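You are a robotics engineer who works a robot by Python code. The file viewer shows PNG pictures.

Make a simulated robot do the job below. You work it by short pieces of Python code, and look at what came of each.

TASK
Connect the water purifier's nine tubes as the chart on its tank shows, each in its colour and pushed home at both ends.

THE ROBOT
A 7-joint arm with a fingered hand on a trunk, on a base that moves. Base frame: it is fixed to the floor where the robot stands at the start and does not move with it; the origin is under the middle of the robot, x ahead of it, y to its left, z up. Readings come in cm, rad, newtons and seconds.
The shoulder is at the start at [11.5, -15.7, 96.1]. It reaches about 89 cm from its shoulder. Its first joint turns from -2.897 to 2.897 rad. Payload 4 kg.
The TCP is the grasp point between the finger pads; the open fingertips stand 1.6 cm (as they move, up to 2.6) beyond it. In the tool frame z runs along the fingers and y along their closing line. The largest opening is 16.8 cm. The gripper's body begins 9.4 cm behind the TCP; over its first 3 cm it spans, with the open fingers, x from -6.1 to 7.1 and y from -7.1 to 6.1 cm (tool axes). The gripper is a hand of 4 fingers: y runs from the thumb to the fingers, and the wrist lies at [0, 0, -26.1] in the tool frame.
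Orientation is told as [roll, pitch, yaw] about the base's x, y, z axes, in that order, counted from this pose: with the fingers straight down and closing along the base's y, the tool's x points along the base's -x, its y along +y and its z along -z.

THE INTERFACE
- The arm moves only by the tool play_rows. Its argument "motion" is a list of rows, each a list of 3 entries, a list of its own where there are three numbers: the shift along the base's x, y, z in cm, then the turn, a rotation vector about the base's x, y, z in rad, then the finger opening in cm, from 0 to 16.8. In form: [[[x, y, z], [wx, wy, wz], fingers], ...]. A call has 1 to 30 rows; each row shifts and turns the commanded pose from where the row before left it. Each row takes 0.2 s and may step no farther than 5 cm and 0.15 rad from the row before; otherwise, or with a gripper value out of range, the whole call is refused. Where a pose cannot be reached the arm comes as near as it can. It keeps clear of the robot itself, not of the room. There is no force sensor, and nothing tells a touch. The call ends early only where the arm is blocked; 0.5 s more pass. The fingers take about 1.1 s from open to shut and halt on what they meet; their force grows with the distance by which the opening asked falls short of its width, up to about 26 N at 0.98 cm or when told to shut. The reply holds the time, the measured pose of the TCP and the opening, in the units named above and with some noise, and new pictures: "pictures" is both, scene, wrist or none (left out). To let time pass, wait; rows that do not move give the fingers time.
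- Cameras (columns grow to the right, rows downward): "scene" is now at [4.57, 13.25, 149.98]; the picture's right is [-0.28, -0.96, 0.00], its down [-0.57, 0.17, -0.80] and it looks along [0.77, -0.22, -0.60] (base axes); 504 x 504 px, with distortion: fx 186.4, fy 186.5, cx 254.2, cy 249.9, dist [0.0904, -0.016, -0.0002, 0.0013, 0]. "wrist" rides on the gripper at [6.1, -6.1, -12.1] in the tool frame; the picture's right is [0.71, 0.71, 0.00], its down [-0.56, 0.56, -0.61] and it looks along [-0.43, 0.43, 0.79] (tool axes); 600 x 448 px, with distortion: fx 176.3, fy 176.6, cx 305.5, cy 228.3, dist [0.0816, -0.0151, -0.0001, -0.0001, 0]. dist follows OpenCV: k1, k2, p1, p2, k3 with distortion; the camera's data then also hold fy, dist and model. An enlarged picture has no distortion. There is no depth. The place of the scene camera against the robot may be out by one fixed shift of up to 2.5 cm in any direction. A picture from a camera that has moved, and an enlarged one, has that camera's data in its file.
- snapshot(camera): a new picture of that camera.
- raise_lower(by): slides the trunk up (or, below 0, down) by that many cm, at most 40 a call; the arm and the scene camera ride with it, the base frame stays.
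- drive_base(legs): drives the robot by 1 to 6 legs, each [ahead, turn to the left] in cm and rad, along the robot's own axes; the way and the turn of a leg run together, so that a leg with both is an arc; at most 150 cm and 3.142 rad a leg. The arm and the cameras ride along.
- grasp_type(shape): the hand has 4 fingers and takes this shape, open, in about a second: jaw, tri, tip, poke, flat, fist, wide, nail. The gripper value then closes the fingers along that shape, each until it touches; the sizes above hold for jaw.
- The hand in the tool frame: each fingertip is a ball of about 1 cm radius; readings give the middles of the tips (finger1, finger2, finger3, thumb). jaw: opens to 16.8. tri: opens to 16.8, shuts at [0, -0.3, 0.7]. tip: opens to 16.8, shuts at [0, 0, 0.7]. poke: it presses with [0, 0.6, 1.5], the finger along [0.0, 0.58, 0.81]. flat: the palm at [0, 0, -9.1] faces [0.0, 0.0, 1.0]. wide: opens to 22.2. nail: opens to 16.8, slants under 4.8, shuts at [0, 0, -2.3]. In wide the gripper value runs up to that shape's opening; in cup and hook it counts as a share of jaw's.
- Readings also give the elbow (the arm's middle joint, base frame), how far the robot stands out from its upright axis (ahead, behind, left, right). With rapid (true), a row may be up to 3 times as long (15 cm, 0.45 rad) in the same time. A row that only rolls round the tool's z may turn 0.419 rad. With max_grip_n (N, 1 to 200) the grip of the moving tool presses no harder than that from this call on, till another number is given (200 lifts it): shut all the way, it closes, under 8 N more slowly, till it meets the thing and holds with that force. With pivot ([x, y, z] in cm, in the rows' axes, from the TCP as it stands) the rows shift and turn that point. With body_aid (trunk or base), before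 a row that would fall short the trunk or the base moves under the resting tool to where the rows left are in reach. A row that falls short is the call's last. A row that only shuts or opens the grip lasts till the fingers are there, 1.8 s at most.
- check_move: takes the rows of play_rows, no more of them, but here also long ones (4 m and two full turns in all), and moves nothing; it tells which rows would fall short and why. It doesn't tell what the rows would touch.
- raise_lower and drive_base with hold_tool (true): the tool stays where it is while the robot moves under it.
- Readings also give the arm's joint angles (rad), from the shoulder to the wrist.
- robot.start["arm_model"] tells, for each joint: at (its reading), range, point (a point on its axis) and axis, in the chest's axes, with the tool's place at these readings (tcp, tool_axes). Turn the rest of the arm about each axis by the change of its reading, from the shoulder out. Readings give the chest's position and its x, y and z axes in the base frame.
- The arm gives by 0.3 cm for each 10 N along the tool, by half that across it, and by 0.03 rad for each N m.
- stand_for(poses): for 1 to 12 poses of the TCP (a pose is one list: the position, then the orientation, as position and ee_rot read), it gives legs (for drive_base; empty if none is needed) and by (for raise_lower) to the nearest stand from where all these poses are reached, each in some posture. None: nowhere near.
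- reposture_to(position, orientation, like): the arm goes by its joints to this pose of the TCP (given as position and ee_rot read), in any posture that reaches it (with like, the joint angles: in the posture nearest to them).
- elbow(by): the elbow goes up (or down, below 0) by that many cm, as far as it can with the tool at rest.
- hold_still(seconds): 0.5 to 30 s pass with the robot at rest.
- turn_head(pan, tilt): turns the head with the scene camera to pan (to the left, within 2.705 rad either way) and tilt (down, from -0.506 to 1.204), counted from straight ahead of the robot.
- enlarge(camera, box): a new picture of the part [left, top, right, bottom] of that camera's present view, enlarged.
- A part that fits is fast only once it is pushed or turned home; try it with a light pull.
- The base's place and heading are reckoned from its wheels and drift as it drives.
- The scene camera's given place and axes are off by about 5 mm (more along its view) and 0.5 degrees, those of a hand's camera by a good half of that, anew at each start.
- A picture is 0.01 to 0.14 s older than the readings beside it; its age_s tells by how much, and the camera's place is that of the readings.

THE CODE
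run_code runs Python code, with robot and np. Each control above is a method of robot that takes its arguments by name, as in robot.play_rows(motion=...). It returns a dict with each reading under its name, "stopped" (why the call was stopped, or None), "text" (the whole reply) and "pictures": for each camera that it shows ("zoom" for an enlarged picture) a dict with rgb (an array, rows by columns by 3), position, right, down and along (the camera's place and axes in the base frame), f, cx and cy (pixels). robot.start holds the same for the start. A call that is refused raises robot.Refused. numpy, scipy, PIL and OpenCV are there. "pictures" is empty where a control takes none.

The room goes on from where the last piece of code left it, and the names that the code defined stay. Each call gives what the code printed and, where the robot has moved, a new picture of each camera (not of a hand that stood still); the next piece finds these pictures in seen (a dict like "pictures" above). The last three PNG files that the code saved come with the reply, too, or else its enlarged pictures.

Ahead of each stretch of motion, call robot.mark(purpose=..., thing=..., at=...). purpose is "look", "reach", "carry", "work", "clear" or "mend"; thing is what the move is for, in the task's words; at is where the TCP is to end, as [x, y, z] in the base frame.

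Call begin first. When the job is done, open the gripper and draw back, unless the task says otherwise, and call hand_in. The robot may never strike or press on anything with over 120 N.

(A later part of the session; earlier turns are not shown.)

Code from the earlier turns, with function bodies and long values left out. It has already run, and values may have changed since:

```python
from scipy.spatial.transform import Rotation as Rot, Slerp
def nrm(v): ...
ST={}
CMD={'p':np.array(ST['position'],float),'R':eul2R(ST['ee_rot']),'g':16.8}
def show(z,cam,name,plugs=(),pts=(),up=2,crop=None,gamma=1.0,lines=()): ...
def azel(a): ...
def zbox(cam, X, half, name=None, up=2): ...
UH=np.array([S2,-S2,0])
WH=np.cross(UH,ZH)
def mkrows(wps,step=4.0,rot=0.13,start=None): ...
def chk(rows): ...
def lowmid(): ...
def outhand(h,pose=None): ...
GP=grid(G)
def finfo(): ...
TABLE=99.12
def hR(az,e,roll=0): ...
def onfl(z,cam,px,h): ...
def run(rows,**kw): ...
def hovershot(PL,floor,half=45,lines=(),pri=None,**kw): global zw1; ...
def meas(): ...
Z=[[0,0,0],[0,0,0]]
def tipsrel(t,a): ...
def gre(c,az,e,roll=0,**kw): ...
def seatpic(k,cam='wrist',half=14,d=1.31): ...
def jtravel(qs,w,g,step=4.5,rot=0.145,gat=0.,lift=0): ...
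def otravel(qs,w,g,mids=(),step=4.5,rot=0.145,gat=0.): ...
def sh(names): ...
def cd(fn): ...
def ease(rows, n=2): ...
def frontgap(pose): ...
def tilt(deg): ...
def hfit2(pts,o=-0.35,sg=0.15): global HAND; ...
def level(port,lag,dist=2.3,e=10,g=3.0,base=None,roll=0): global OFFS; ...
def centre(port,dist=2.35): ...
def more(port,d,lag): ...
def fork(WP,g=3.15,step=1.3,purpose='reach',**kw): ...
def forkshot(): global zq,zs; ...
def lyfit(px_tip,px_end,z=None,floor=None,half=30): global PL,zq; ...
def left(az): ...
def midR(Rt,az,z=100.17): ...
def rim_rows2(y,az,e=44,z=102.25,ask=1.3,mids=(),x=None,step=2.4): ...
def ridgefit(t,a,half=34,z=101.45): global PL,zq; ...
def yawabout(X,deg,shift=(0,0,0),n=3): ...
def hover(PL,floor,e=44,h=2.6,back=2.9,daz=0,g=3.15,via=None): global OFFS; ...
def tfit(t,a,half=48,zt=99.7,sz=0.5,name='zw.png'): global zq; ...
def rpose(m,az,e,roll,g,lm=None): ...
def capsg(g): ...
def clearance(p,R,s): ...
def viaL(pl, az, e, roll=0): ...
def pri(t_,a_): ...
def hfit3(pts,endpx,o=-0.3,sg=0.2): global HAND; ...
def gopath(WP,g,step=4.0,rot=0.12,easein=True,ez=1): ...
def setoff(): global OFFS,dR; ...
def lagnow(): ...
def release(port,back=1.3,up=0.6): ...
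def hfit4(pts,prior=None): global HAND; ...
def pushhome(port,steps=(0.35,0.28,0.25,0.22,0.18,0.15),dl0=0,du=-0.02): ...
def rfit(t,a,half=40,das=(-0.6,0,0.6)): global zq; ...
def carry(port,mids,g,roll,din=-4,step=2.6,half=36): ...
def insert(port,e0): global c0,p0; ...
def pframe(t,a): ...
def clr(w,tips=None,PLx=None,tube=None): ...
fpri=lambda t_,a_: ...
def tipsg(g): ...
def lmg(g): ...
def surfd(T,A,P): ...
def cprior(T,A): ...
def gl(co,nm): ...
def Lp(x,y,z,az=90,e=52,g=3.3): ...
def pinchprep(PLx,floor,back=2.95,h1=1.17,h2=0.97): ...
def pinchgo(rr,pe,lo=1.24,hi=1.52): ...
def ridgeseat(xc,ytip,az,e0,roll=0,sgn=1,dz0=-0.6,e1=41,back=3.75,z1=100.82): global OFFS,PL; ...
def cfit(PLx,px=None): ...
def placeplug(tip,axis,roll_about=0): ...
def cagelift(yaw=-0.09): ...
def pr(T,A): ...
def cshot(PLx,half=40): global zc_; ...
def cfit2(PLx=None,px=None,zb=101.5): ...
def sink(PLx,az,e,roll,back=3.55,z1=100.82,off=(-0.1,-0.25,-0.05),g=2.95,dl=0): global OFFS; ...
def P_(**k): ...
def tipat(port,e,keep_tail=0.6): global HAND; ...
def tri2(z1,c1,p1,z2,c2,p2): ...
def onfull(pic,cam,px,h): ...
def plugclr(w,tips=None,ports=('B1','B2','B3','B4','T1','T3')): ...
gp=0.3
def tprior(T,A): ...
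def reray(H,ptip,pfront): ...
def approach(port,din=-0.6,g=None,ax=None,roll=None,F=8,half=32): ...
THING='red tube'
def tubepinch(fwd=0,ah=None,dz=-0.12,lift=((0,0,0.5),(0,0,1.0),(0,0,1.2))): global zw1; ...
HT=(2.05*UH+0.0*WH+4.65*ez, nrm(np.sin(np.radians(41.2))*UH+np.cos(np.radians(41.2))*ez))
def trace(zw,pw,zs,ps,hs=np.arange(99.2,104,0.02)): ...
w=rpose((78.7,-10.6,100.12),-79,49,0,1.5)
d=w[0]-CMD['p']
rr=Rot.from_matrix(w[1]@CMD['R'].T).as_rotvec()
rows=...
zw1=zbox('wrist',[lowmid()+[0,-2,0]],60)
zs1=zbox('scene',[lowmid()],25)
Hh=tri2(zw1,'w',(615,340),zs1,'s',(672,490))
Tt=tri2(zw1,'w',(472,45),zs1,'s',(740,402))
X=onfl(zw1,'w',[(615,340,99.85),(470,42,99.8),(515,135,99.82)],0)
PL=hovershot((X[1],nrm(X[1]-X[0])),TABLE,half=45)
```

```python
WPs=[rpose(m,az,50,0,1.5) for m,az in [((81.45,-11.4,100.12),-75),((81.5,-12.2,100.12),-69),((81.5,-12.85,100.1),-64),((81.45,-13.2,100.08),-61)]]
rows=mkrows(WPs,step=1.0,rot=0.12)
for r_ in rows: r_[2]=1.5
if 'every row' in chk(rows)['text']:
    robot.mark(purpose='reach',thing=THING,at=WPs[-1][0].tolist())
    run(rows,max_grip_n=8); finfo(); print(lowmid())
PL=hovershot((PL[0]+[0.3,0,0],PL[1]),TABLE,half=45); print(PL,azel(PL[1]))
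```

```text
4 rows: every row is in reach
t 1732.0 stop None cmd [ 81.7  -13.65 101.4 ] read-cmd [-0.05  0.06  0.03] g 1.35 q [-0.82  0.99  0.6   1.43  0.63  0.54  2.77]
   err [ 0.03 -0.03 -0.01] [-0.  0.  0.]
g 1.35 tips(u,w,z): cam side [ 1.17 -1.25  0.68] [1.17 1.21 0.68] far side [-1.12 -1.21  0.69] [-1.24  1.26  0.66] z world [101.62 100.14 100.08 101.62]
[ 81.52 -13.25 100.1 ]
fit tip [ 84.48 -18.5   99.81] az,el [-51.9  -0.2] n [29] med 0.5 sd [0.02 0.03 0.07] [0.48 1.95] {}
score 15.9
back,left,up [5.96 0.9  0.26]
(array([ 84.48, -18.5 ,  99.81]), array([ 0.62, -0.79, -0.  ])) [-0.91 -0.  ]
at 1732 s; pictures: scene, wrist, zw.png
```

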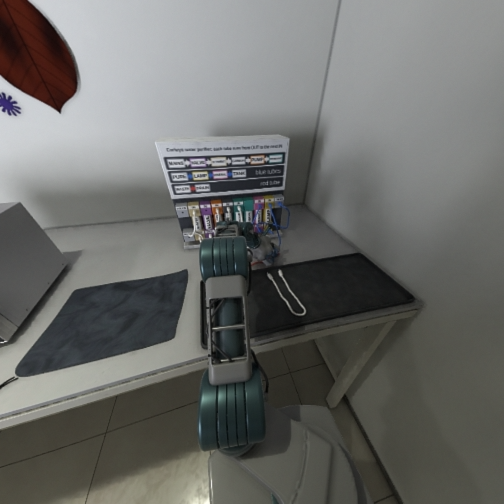

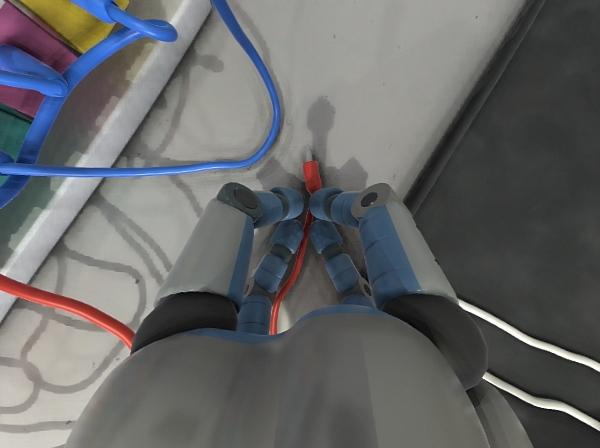

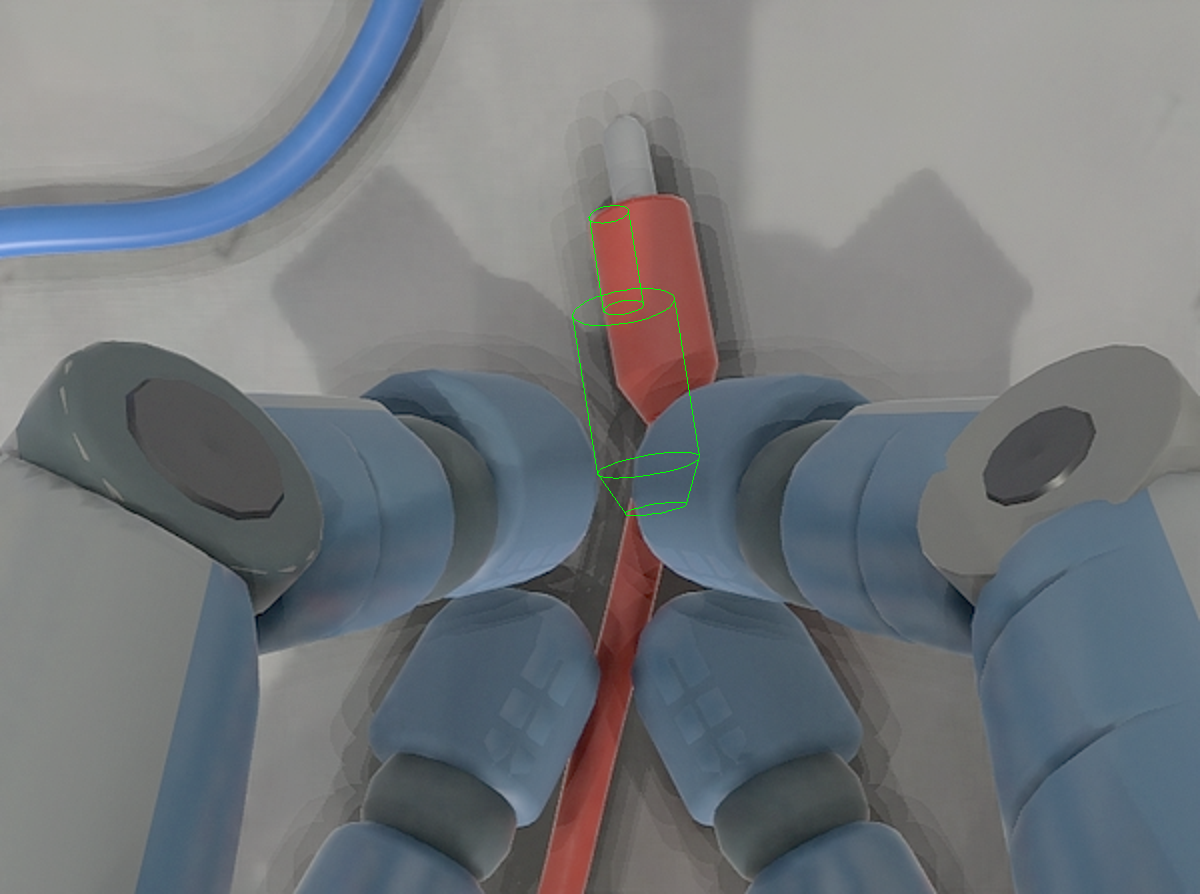

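```python
X=onfl(zw1,'w',[(675,420,99.85),(627,115,99.8),(640,560,99.6),(560,880,99.6)],0); print(X, azel(nrm(X[1]-X[0])), np.linalg.norm(X[1]-X[0]))
WPs=[rpose(m,az,50,0,2.5) for m,az in [((81.5,-13.2,100.15),-62),((81.65,-13.9,100.12),-63),((81.85,-14.7,100.12),-63)]]
rows=mkrows(WPs,step=1.0,rot=0.12)
for r_ in rows: r_[2]=2.5
rows=rows[:1]+[Z+[2.5]]+rows[1:]
if 'every row' in chk(rows)['text']:
    robot.mark(purpose='reach',thing=THING,at=WPs[-1][0].tolist())
    run(rows,max_grip_n=8); finfo(); print(lowmid())
zw1=zbox('wrist',[lowmid()+[1,-2,0]],50)
show(zw1,'w','zw.png',[(X[1],nrm(X[1]-X[0]))],pts=[lowmid()],gamma=0.6)
```

```text
[[ 82.31 -16.46  99.85]
 [ 84.95 -19.84  99.8 ]
 [ 81.8  -14.59  99.6 ]
 [ 80.62 -10.25  99.6 ]] [-0.91 -0.01] 4.294634465436702
4 rows: every row is in reach
t 1733.6 stop None cmd [ 82.2  -15.4  101.66] read-cmd [-0.05 -0.06  0.05] g 2.41 q [-0.77  0.96  0.62  1.38  0.65  0.56  2.76]
   err [-0.12 -0.11  0.12] [-0.  0.  0.]
g 2.41 tips(u,w,z): cam side [ 1.52 -1.58  0.78] [1.54 1.53 0.68] far side [-1.67 -1.61  0.71] [-1.58  1.55  0.73] z world [102.18 100.18 100.22 102.26]
[ 81.68 -14.84 100.2 ]
at 1734 s; pictures: scene, wrist, zw.png
```

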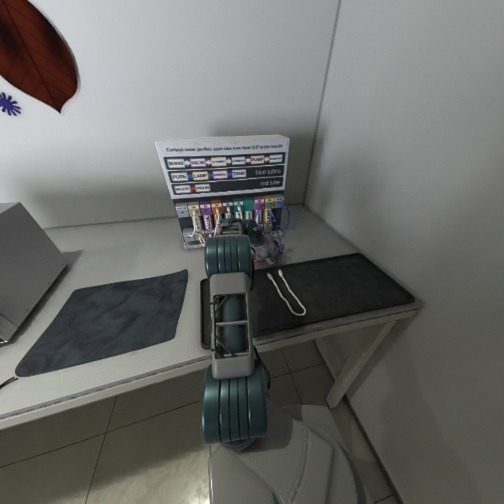

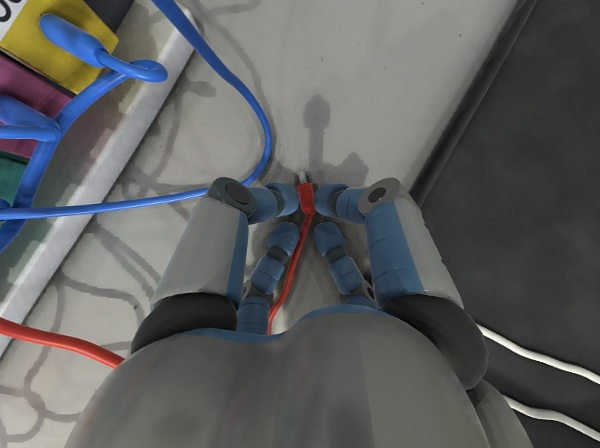

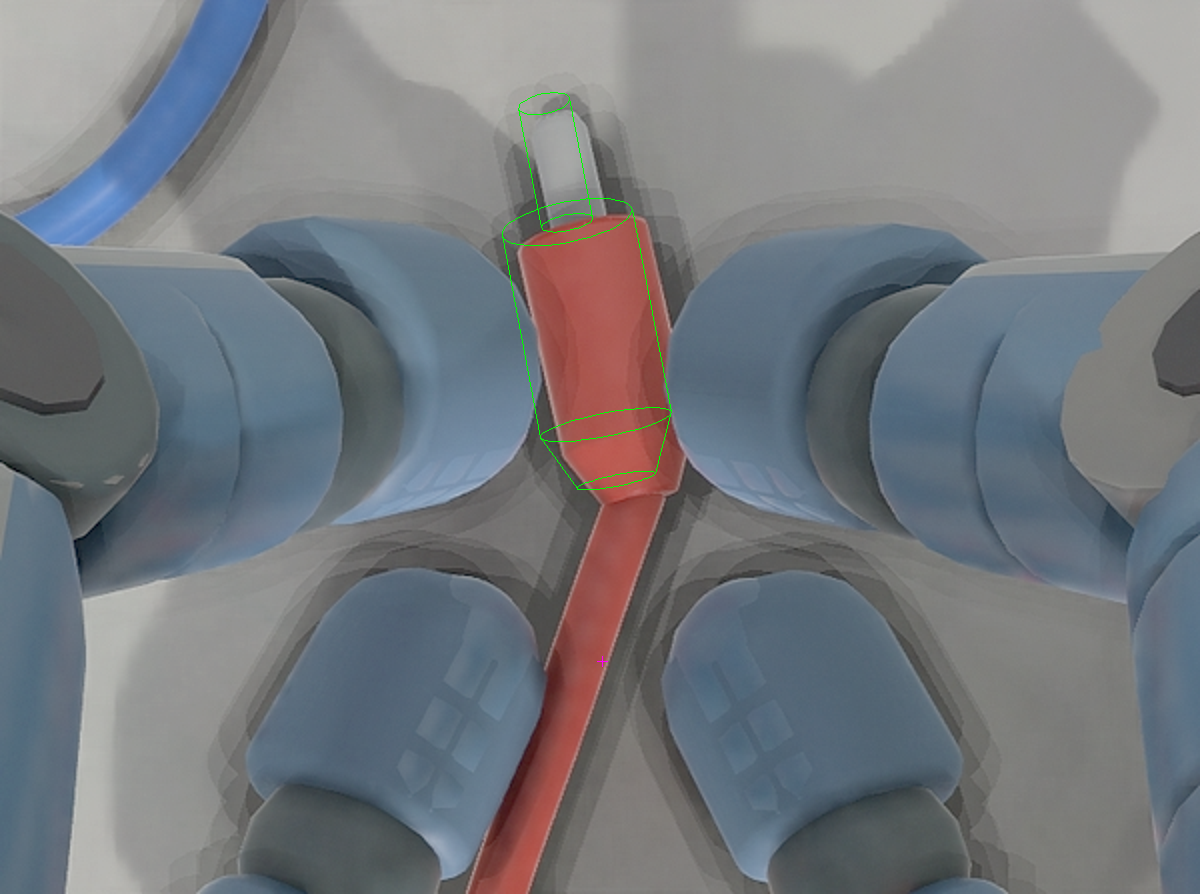

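```python
ah=np.array([np.cos(np.radians(-66)),np.sin(np.radians(-66)),0])
robot.mark(purpose='reach',thing=THING,at=(CMD['p']+ah*0.45+[0,0,-0.55]).tolist())
run([[(ah*0.45+[0.05,0,-0.12]).tolist(),[0,0,0],2.5],[[0,0,-0.26],[0,0,0],1.5]],max_grip_n=8,quiet=True); finfo(); print(lowmid())
tubepinch(0,ah,lift=None)
```

```text
g 1.84 tips(u,w,z): cam side [ 0.66 -0.66  0.23] [0.88 0.95 0.44] far side [-1.02 -1.05  0.48] [-0.98  1.01  0.4 ] z world [101.43 100.15 100.24 101.41]
[ 82.21 -15.34 100.2 ]
g 0.36 tips(u,w,z): cam side [ 0.75 -0.76  0.83] [0.81 0.86 0.81] far side [-1.15 -1.07  0.59] [-1.13  1.1   0.67] z world [101.15 100.11 100.06 101.21]
[ 82.28 -15.48 100.08]
0.809637264458597 1.0889444430272834
at 1736 s; pictures: scene, wrist, zw.png
```

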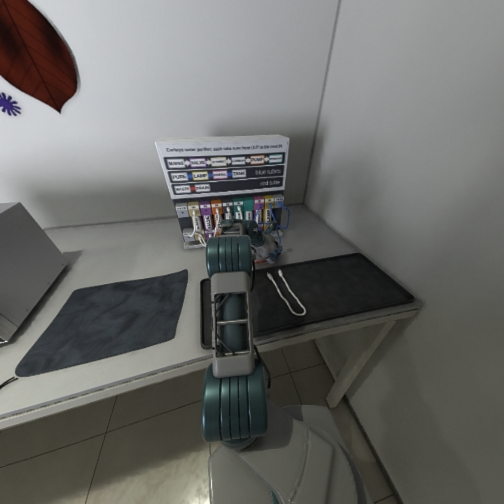

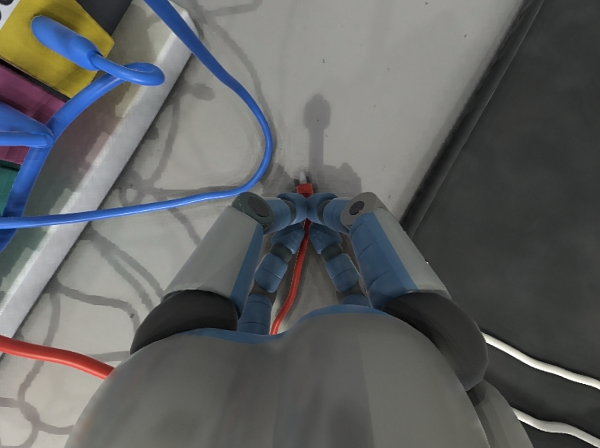

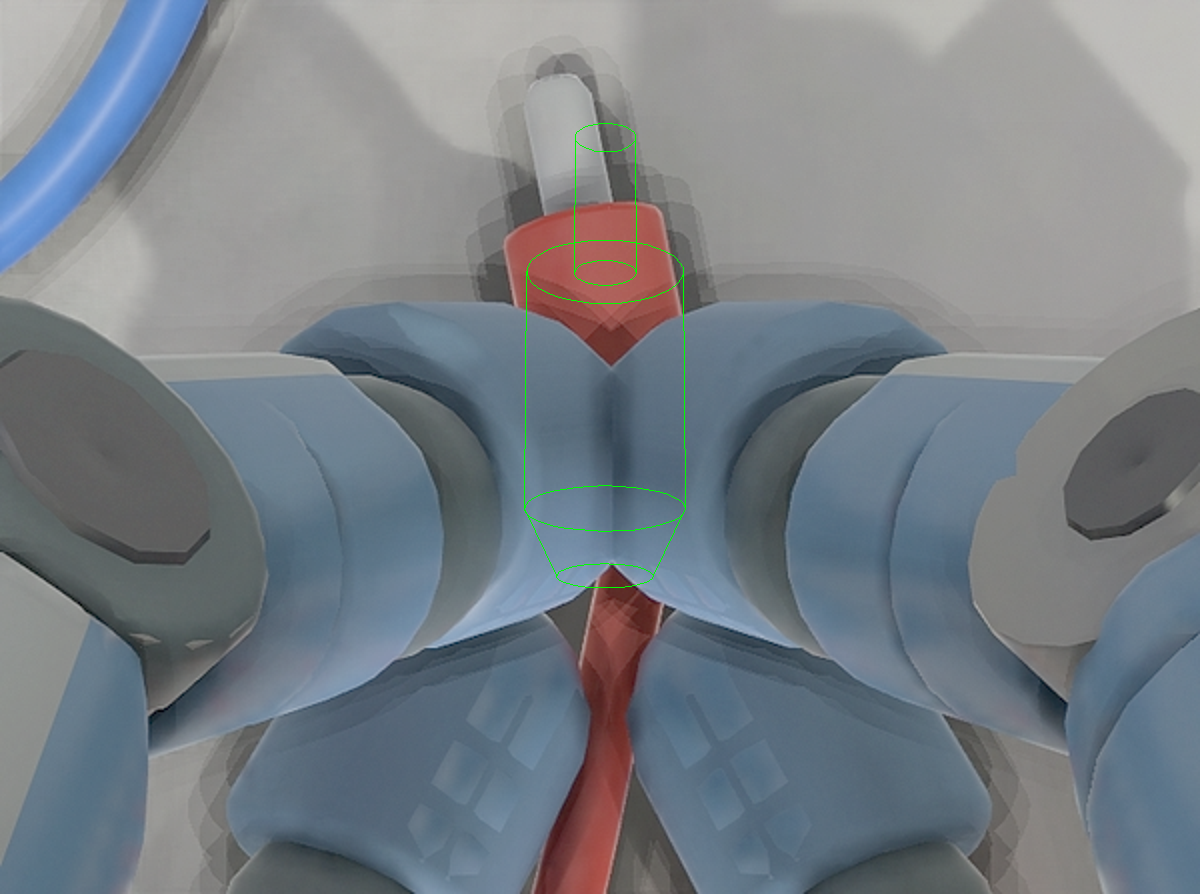

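```python
print(GP['T0'],GP['B5'])
P0=CMD['p'].copy()
WP=[(P0+[0,0,1.2],CMD['R']),(P0+[-1.2,0.2,3.6],CMD['R']),(np.array([76.5,-16,108.0]),hR(-62,47)),(np.array([72.5,-16,113.0]),hR(-58,44))]
rows,ok=gopath(WP,gp,step=2.2,rot=0.1)
if ok:
    robot.mark(purpose='carry',thing=THING,at=WP[-1][0].tolist())
    run(rows,max_grip_n=8); finfo()
zw1=zbox('wrist',[lowmid()+meas()[1]@(1.4*UH+1.6*np.array([0,0,1.]))],42); show(zw1,'w','zw.png',[outhand(HT)],gamma=0.6)
zs1=zbox('scene',[np.array([85,0,108.])],65); show(zs1,'s','zs.png',gamma=0.7)
```

```text
[100.27  21.65 119.16] [ 99.35  -3.33 106.16]
11 rows: every row is in reach
t 1738.5 stop None cmd [ 72.5 -16.  113. ] read-cmd [ 0.16 -0.01 -0.08] g 0.0 q [-0.92  1.21  0.17  1.7   0.59  0.54  2.59]
   err [ 0.14 -0.04 -0.04] [0. 0. 0.]
g 0.0 tips(u,w,z): cam side [ 0.71 -0.72  0.9 ] [0.64 0.66 0.89] far side [-0.88 -0.91  0.67] [-1.03  0.98  0.58] z world [112.84 111.86 111.82 112.8 ]
at 1740 s; pictures: scene, wrist, zw.png, zs.png
```

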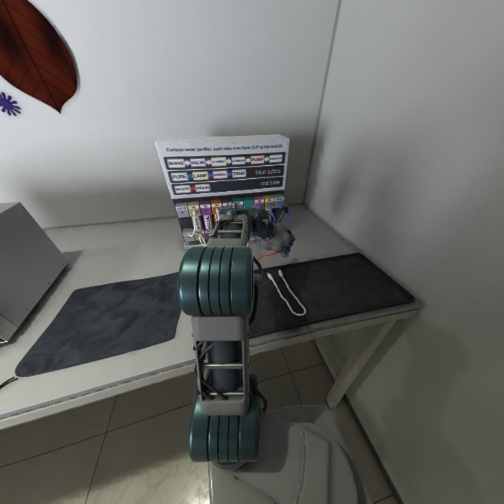

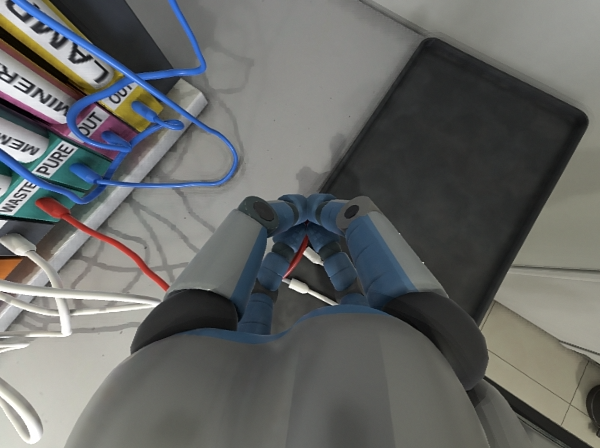

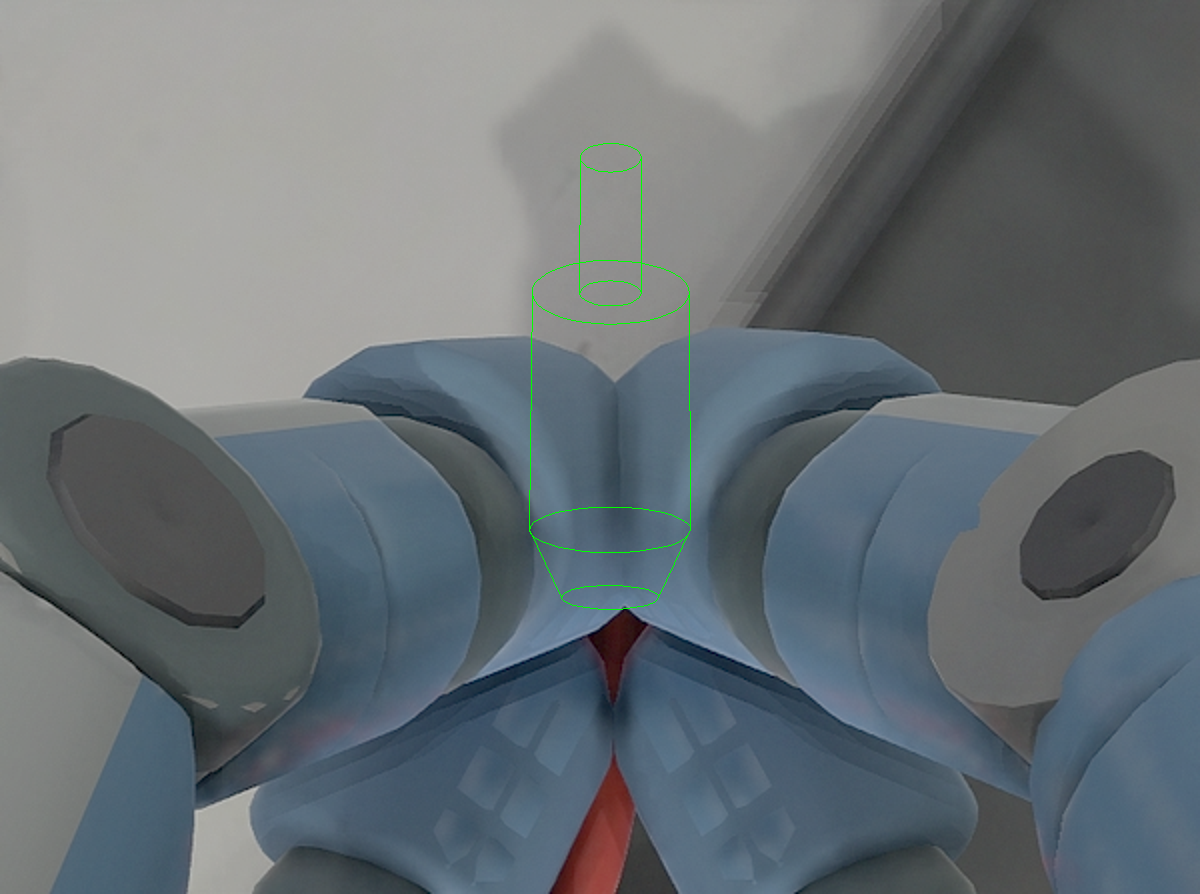

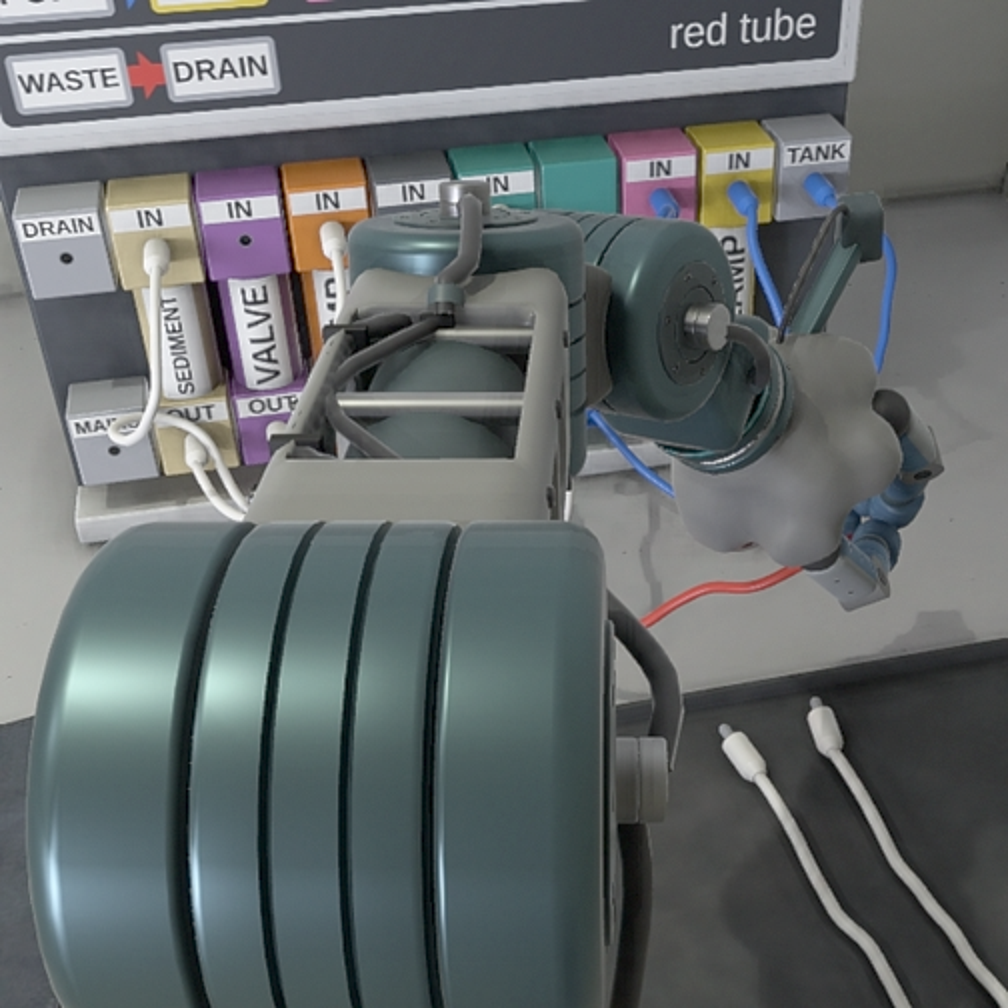

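```python
zs1=zbox('scene',[lowmid()+[0,0,-1]],16); show(zs1,'s','zs.png',gamma=0.6)
zw2=zbox('wrist',[lowmid()],30); show(zw2,'w','zw.png',gamma=0.45)
```

```text
at 1743 s; pictures: zs.png, zw.png
```

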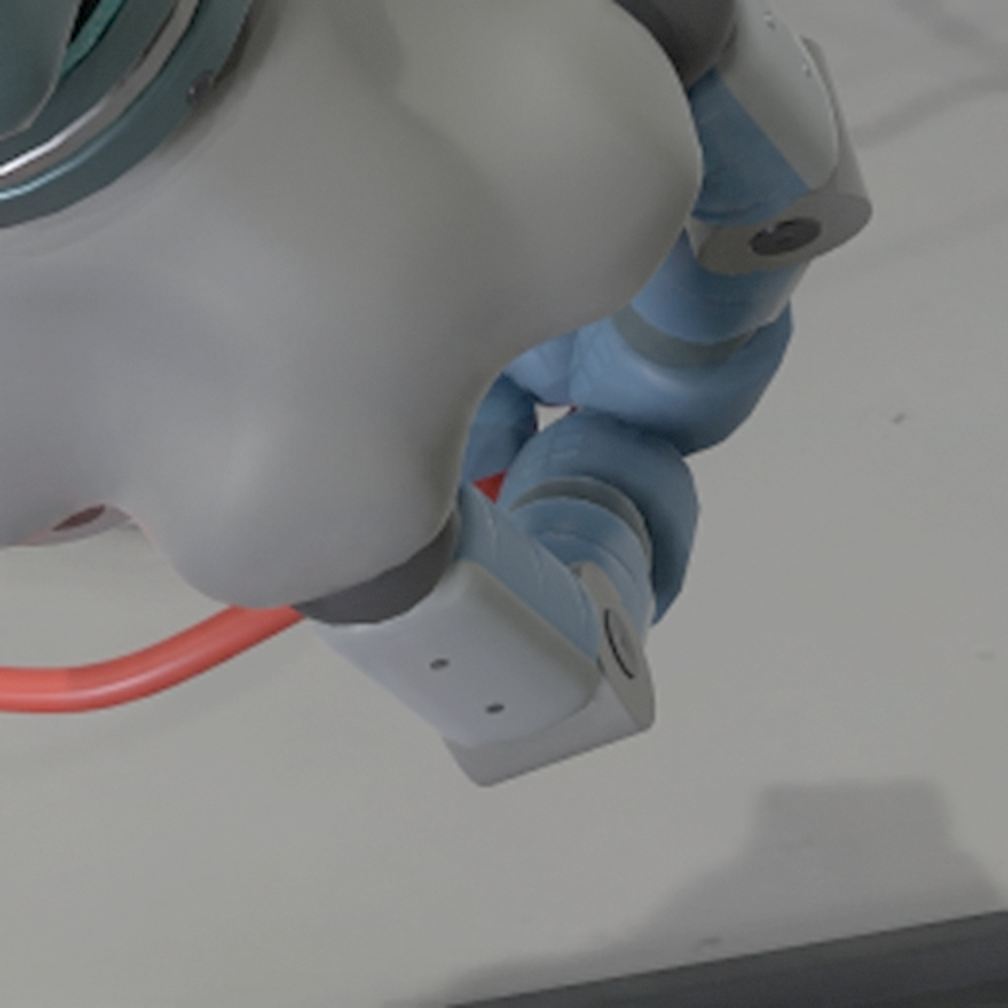

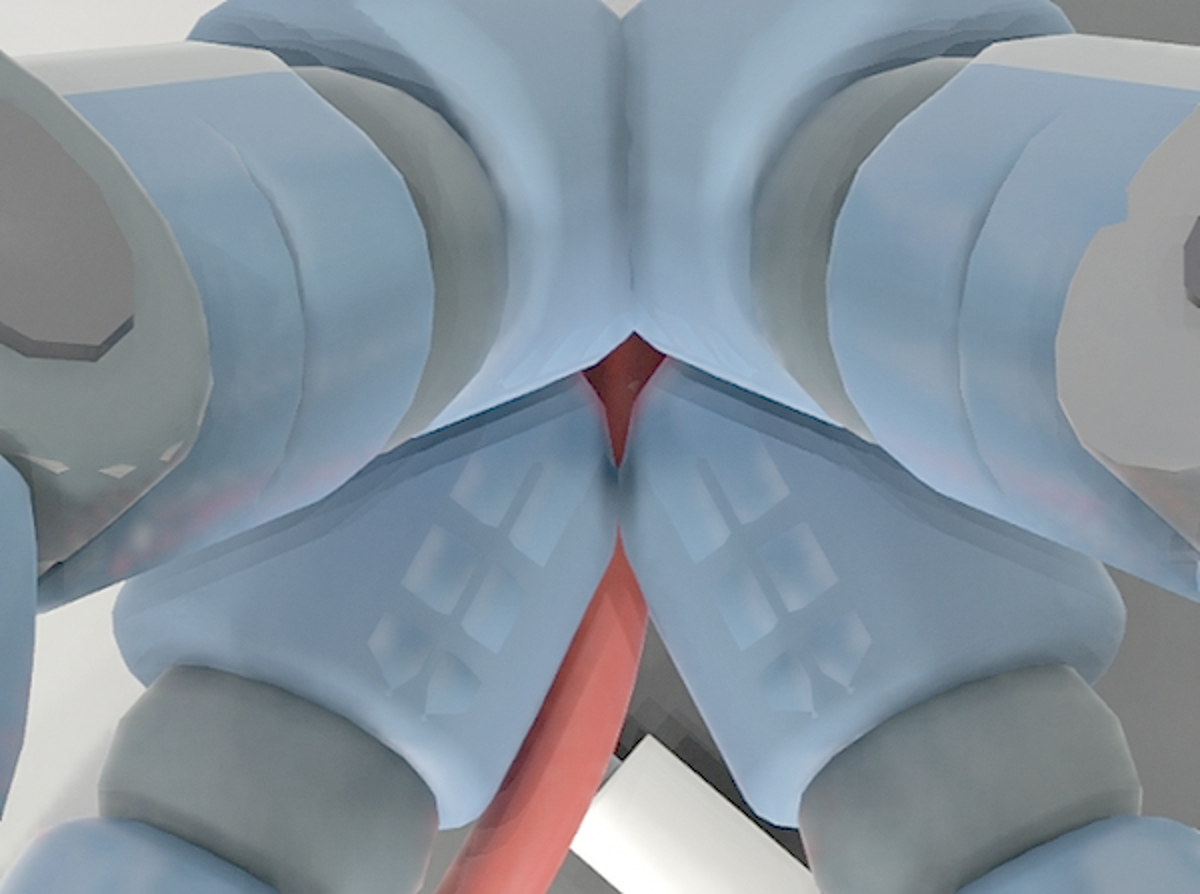

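```python
f=np.array(ST['fingertips']); lmn=(f[1]+f[2])/2
az=-68; ah=np.array([np.cos(np.radians(az)),np.sin(np.radians(az)),0]); E=np.array([81.6,-12.6,100.15])
WP=[rpose(m,a_,e_,0,gp,lmn)[:2] for m,a_,e_ in [((79,-17,109.5),-64,47),(E+ah*4.6+[0,0,4.9],az,48),(E+ah*3.6+[0,0,3.7],az,48),(E+ah*2.3+[0,0,2.6],az,48),(E+ah*1.0+[0,0,1.3],az,48),(E+[0,0,0.15],az,48)]]
rows,ok=gopath(WP,gp,step=1.8,rot=0.1)
if ok:
    robot.mark(purpose='mend',thing=THING,at=WP[-1][0].tolist())
    run(rows,max_grip_n=8); finfo(); print(lowmid())
zw1=zbox('wrist',[lowmid()+meas()[1]@(1.4*UH+1.6*np.array([0,0,1.]))],42); show(zw1,'w','zw.png',[outhand(HT)],gamma=0.6)
zs1=zbox('scene',[lowmid()],25); show(zs1,'s','zs.png',pts=[lowmid()],gamma=0.7)
```

```text
15 rows: every row is in reach
t 1748.9 stop None cmd [ 81.68 -12.88 101.4 ] read-cmd [-0.04  0.06  0.15] g 0.0 q [-0.83  0.92  0.67  1.33  0.79  0.58  2.82]
   err [-0.07 -0.1   0.01] [-0.  0.  0.]
g 0.0 tips(u,w,z): cam side [ 0.65 -0.64  1.02] [0.64 0.66 0.89] far side [-1.01 -1.    0.65] [-1.03  0.95  0.68] z world [101.1  100.26 100.23 101.19]
[ 81.47 -12.7  100.24]
at 1749 s; pictures: scene, wrist, zw.png, zs.png
```

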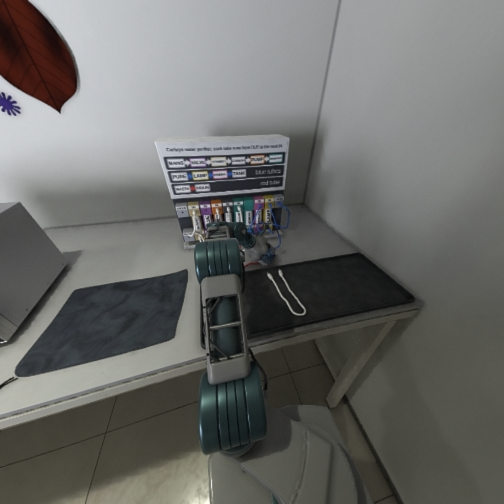

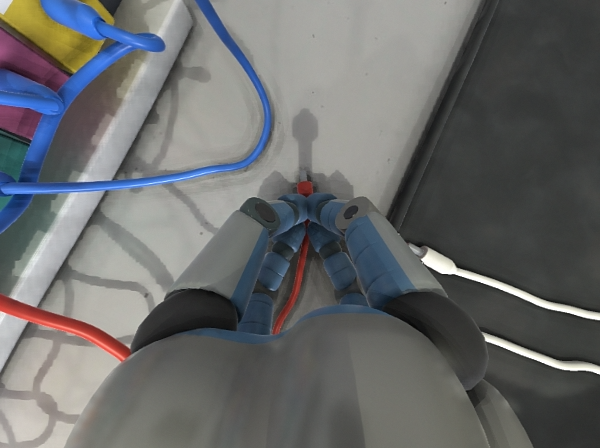

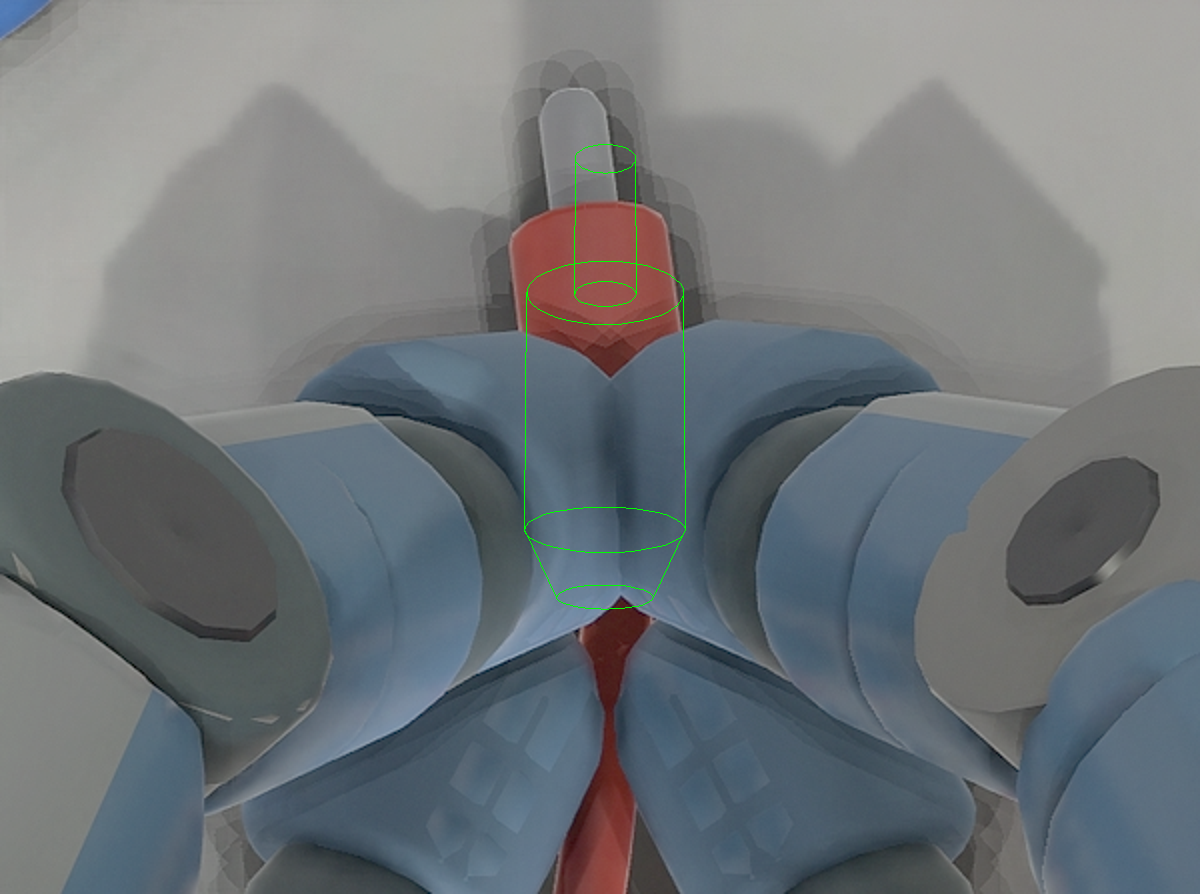

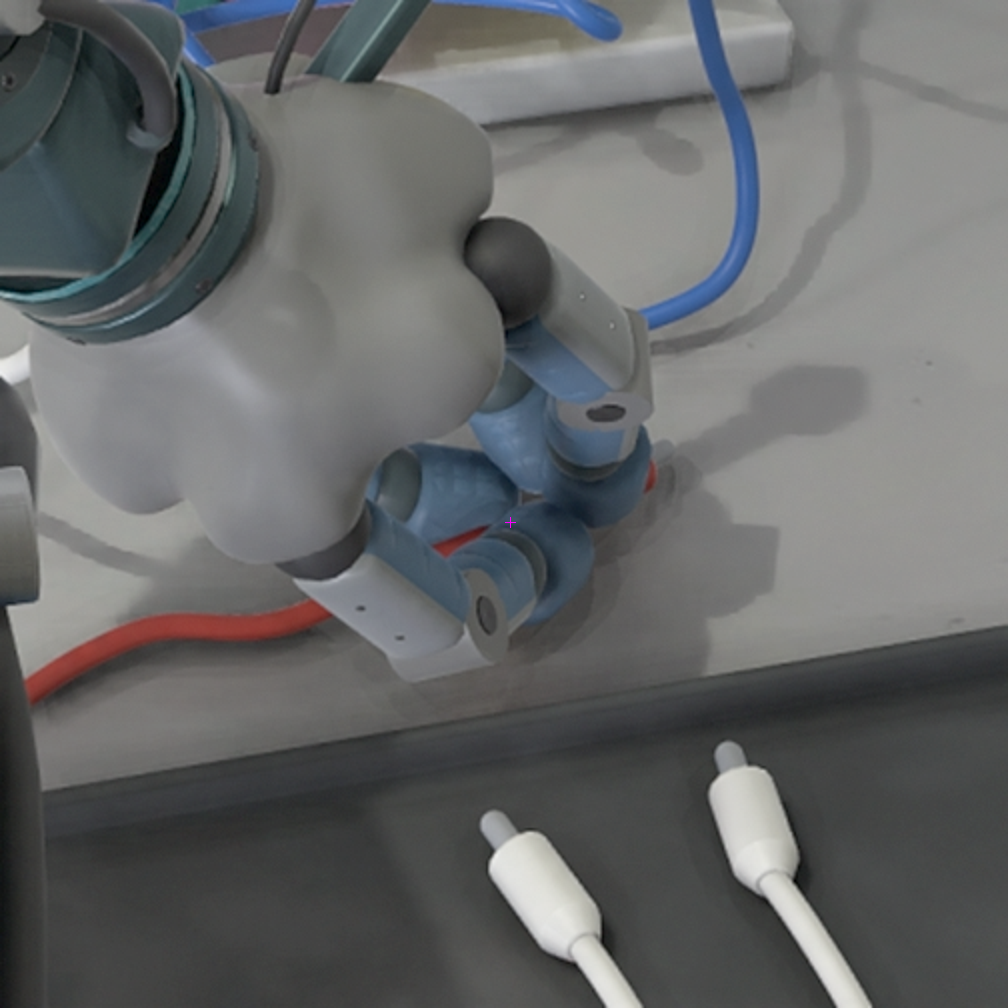

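```python
print(HT, HT[0]-4.11*HT[1], lmn)
robot.mark(purpose='mend',thing=THING,at=(CMD['p']+ah*0.6).tolist())
run([[[0,0,0.15],[0,0,0],2.1],[(ah*0.3).tolist(),[0,0,0],2.1],[(ah*0.3).tolist(),[0,0,0],2.1]],max_grip_n=8); finfo(); print(lowmid())
zw1=zbox('wrist',[lowmid()+meas()[1]@(1.4*UH+1.6*np.array([0,0,1.]))],42); show(zw1,'w','zw.png',[outhand(HT)],gamma=0.6)
```

```text
(array([ 1.45, -1.45,  4.65]), array([ 0.47, -0.47,  0.75])) [-0.46  0.46  1.56] [-0.7   0.65  0.62]
t 1749.9 stop None cmd [ 81.9  -13.44 101.55] read-cmd [ 0.08 -0.02  0.08] g 2.11 q [-0.81  0.91  0.68  1.32  0.79  0.58  2.81]
   err [ 0.01 -0.02  0.05] [-0.  0.  0.]
g 2.11 tips(u,w,z): cam side [ 1.4  -1.39  0.76] [1.41 1.43 0.71] far side [-1.44 -1.46  0.71] [-1.41  1.44  0.64] z world [101.98 100.11 100.17 102.02]
[ 81.67 -12.91 100.14]
at 1750 s; pictures: scene, wrist, zw.png
```

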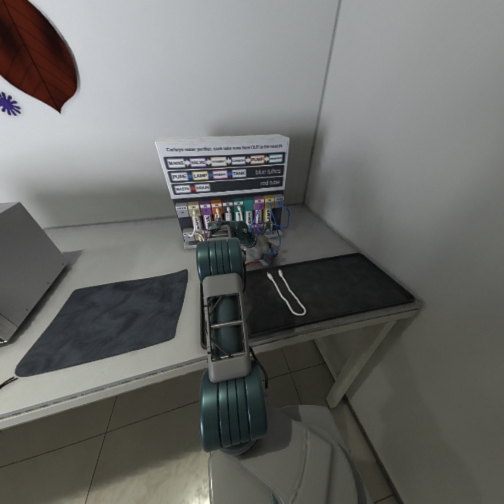

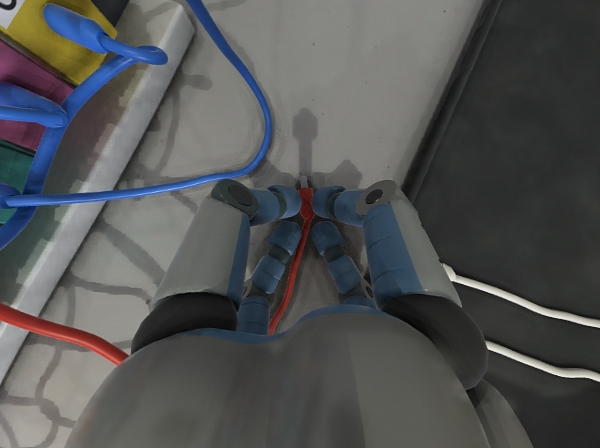

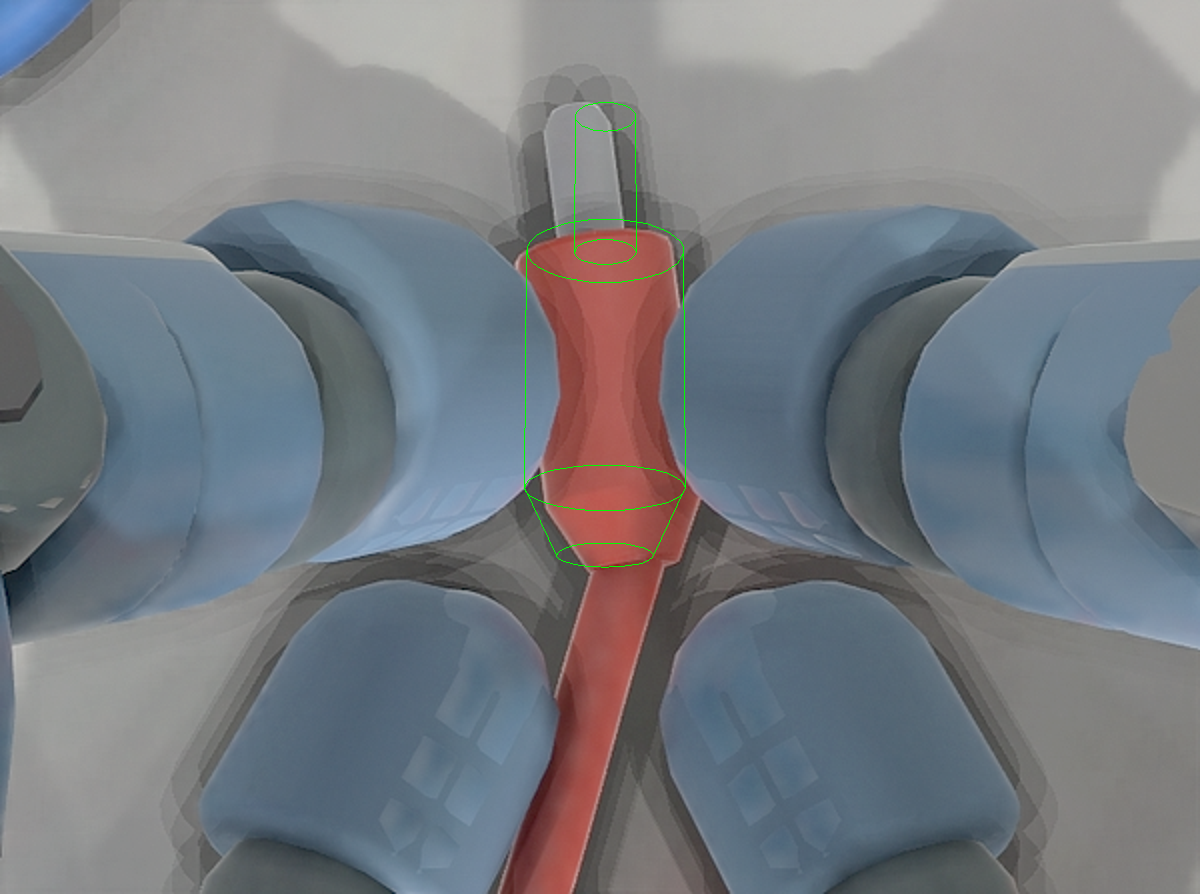

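```python
robot.mark(purpose='reach',thing=THING,at=(CMD['p']+ah*0.1+[0,0,-0.38]).tolist())
run([[(ah*0.1+[0.03,0,-0.15]).tolist(),[0,0,0],2.1],[[0,0,-0.23],[0,0,0],gp],Z+[gp]],max_grip_n=8,quiet=True); finfo(); print(lowmid())
zw0=zbox('wrist',[lowmid()+meas()[1]@(1.4*UH+1.6*np.array([0,0,1.]))],42); show(zw0,'w','zw0.png',[outhand(HT)],gamma=0.6)
f=np.array(ST['fingertips']); wl=(abs(f[1]@WH)+abs(f[2]@WH))/2
if wl>0.9:
    robot.mark(purpose='carry',thing=THING,at=(CMD['p']+[0,0,2.7]).tolist())
    run([[list(d),[0,0,0],gp] for d in ((0,0,0.5),(0,0,1.0),(0,0,1.2))],max_grip_n=8,quiet=True); finfo()
zw1=zbox('wrist',[lowmid()+meas()[1]@(1.4*UH+1.6*np.array([0,0,1.]))],42); show(zw1,'w','zw.png',[outhand(HT)],gamma=0.6)
```

```text
g 0.0 tips(u,w,z): cam side [ 0.83 -0.76  0.74] [0.69 0.73 0.81] far side [-0.94 -0.95  0.74] [-1.    1.03  0.84] z world [101.39 100.2  100.09 101.24]
[ 81.96 -13.5  100.13]
g 0.0 tips(u,w,z): cam side [ 0.64 -0.71  0.92] [0.62 0.55 0.81] far side [-0.9  -0.94  0.79] [-0.98  1.    0.68] z world [103.68 102.74 102.77 103.75]
at 1753 s; pictures: scene, wrist, zw0.png, zw.png
```

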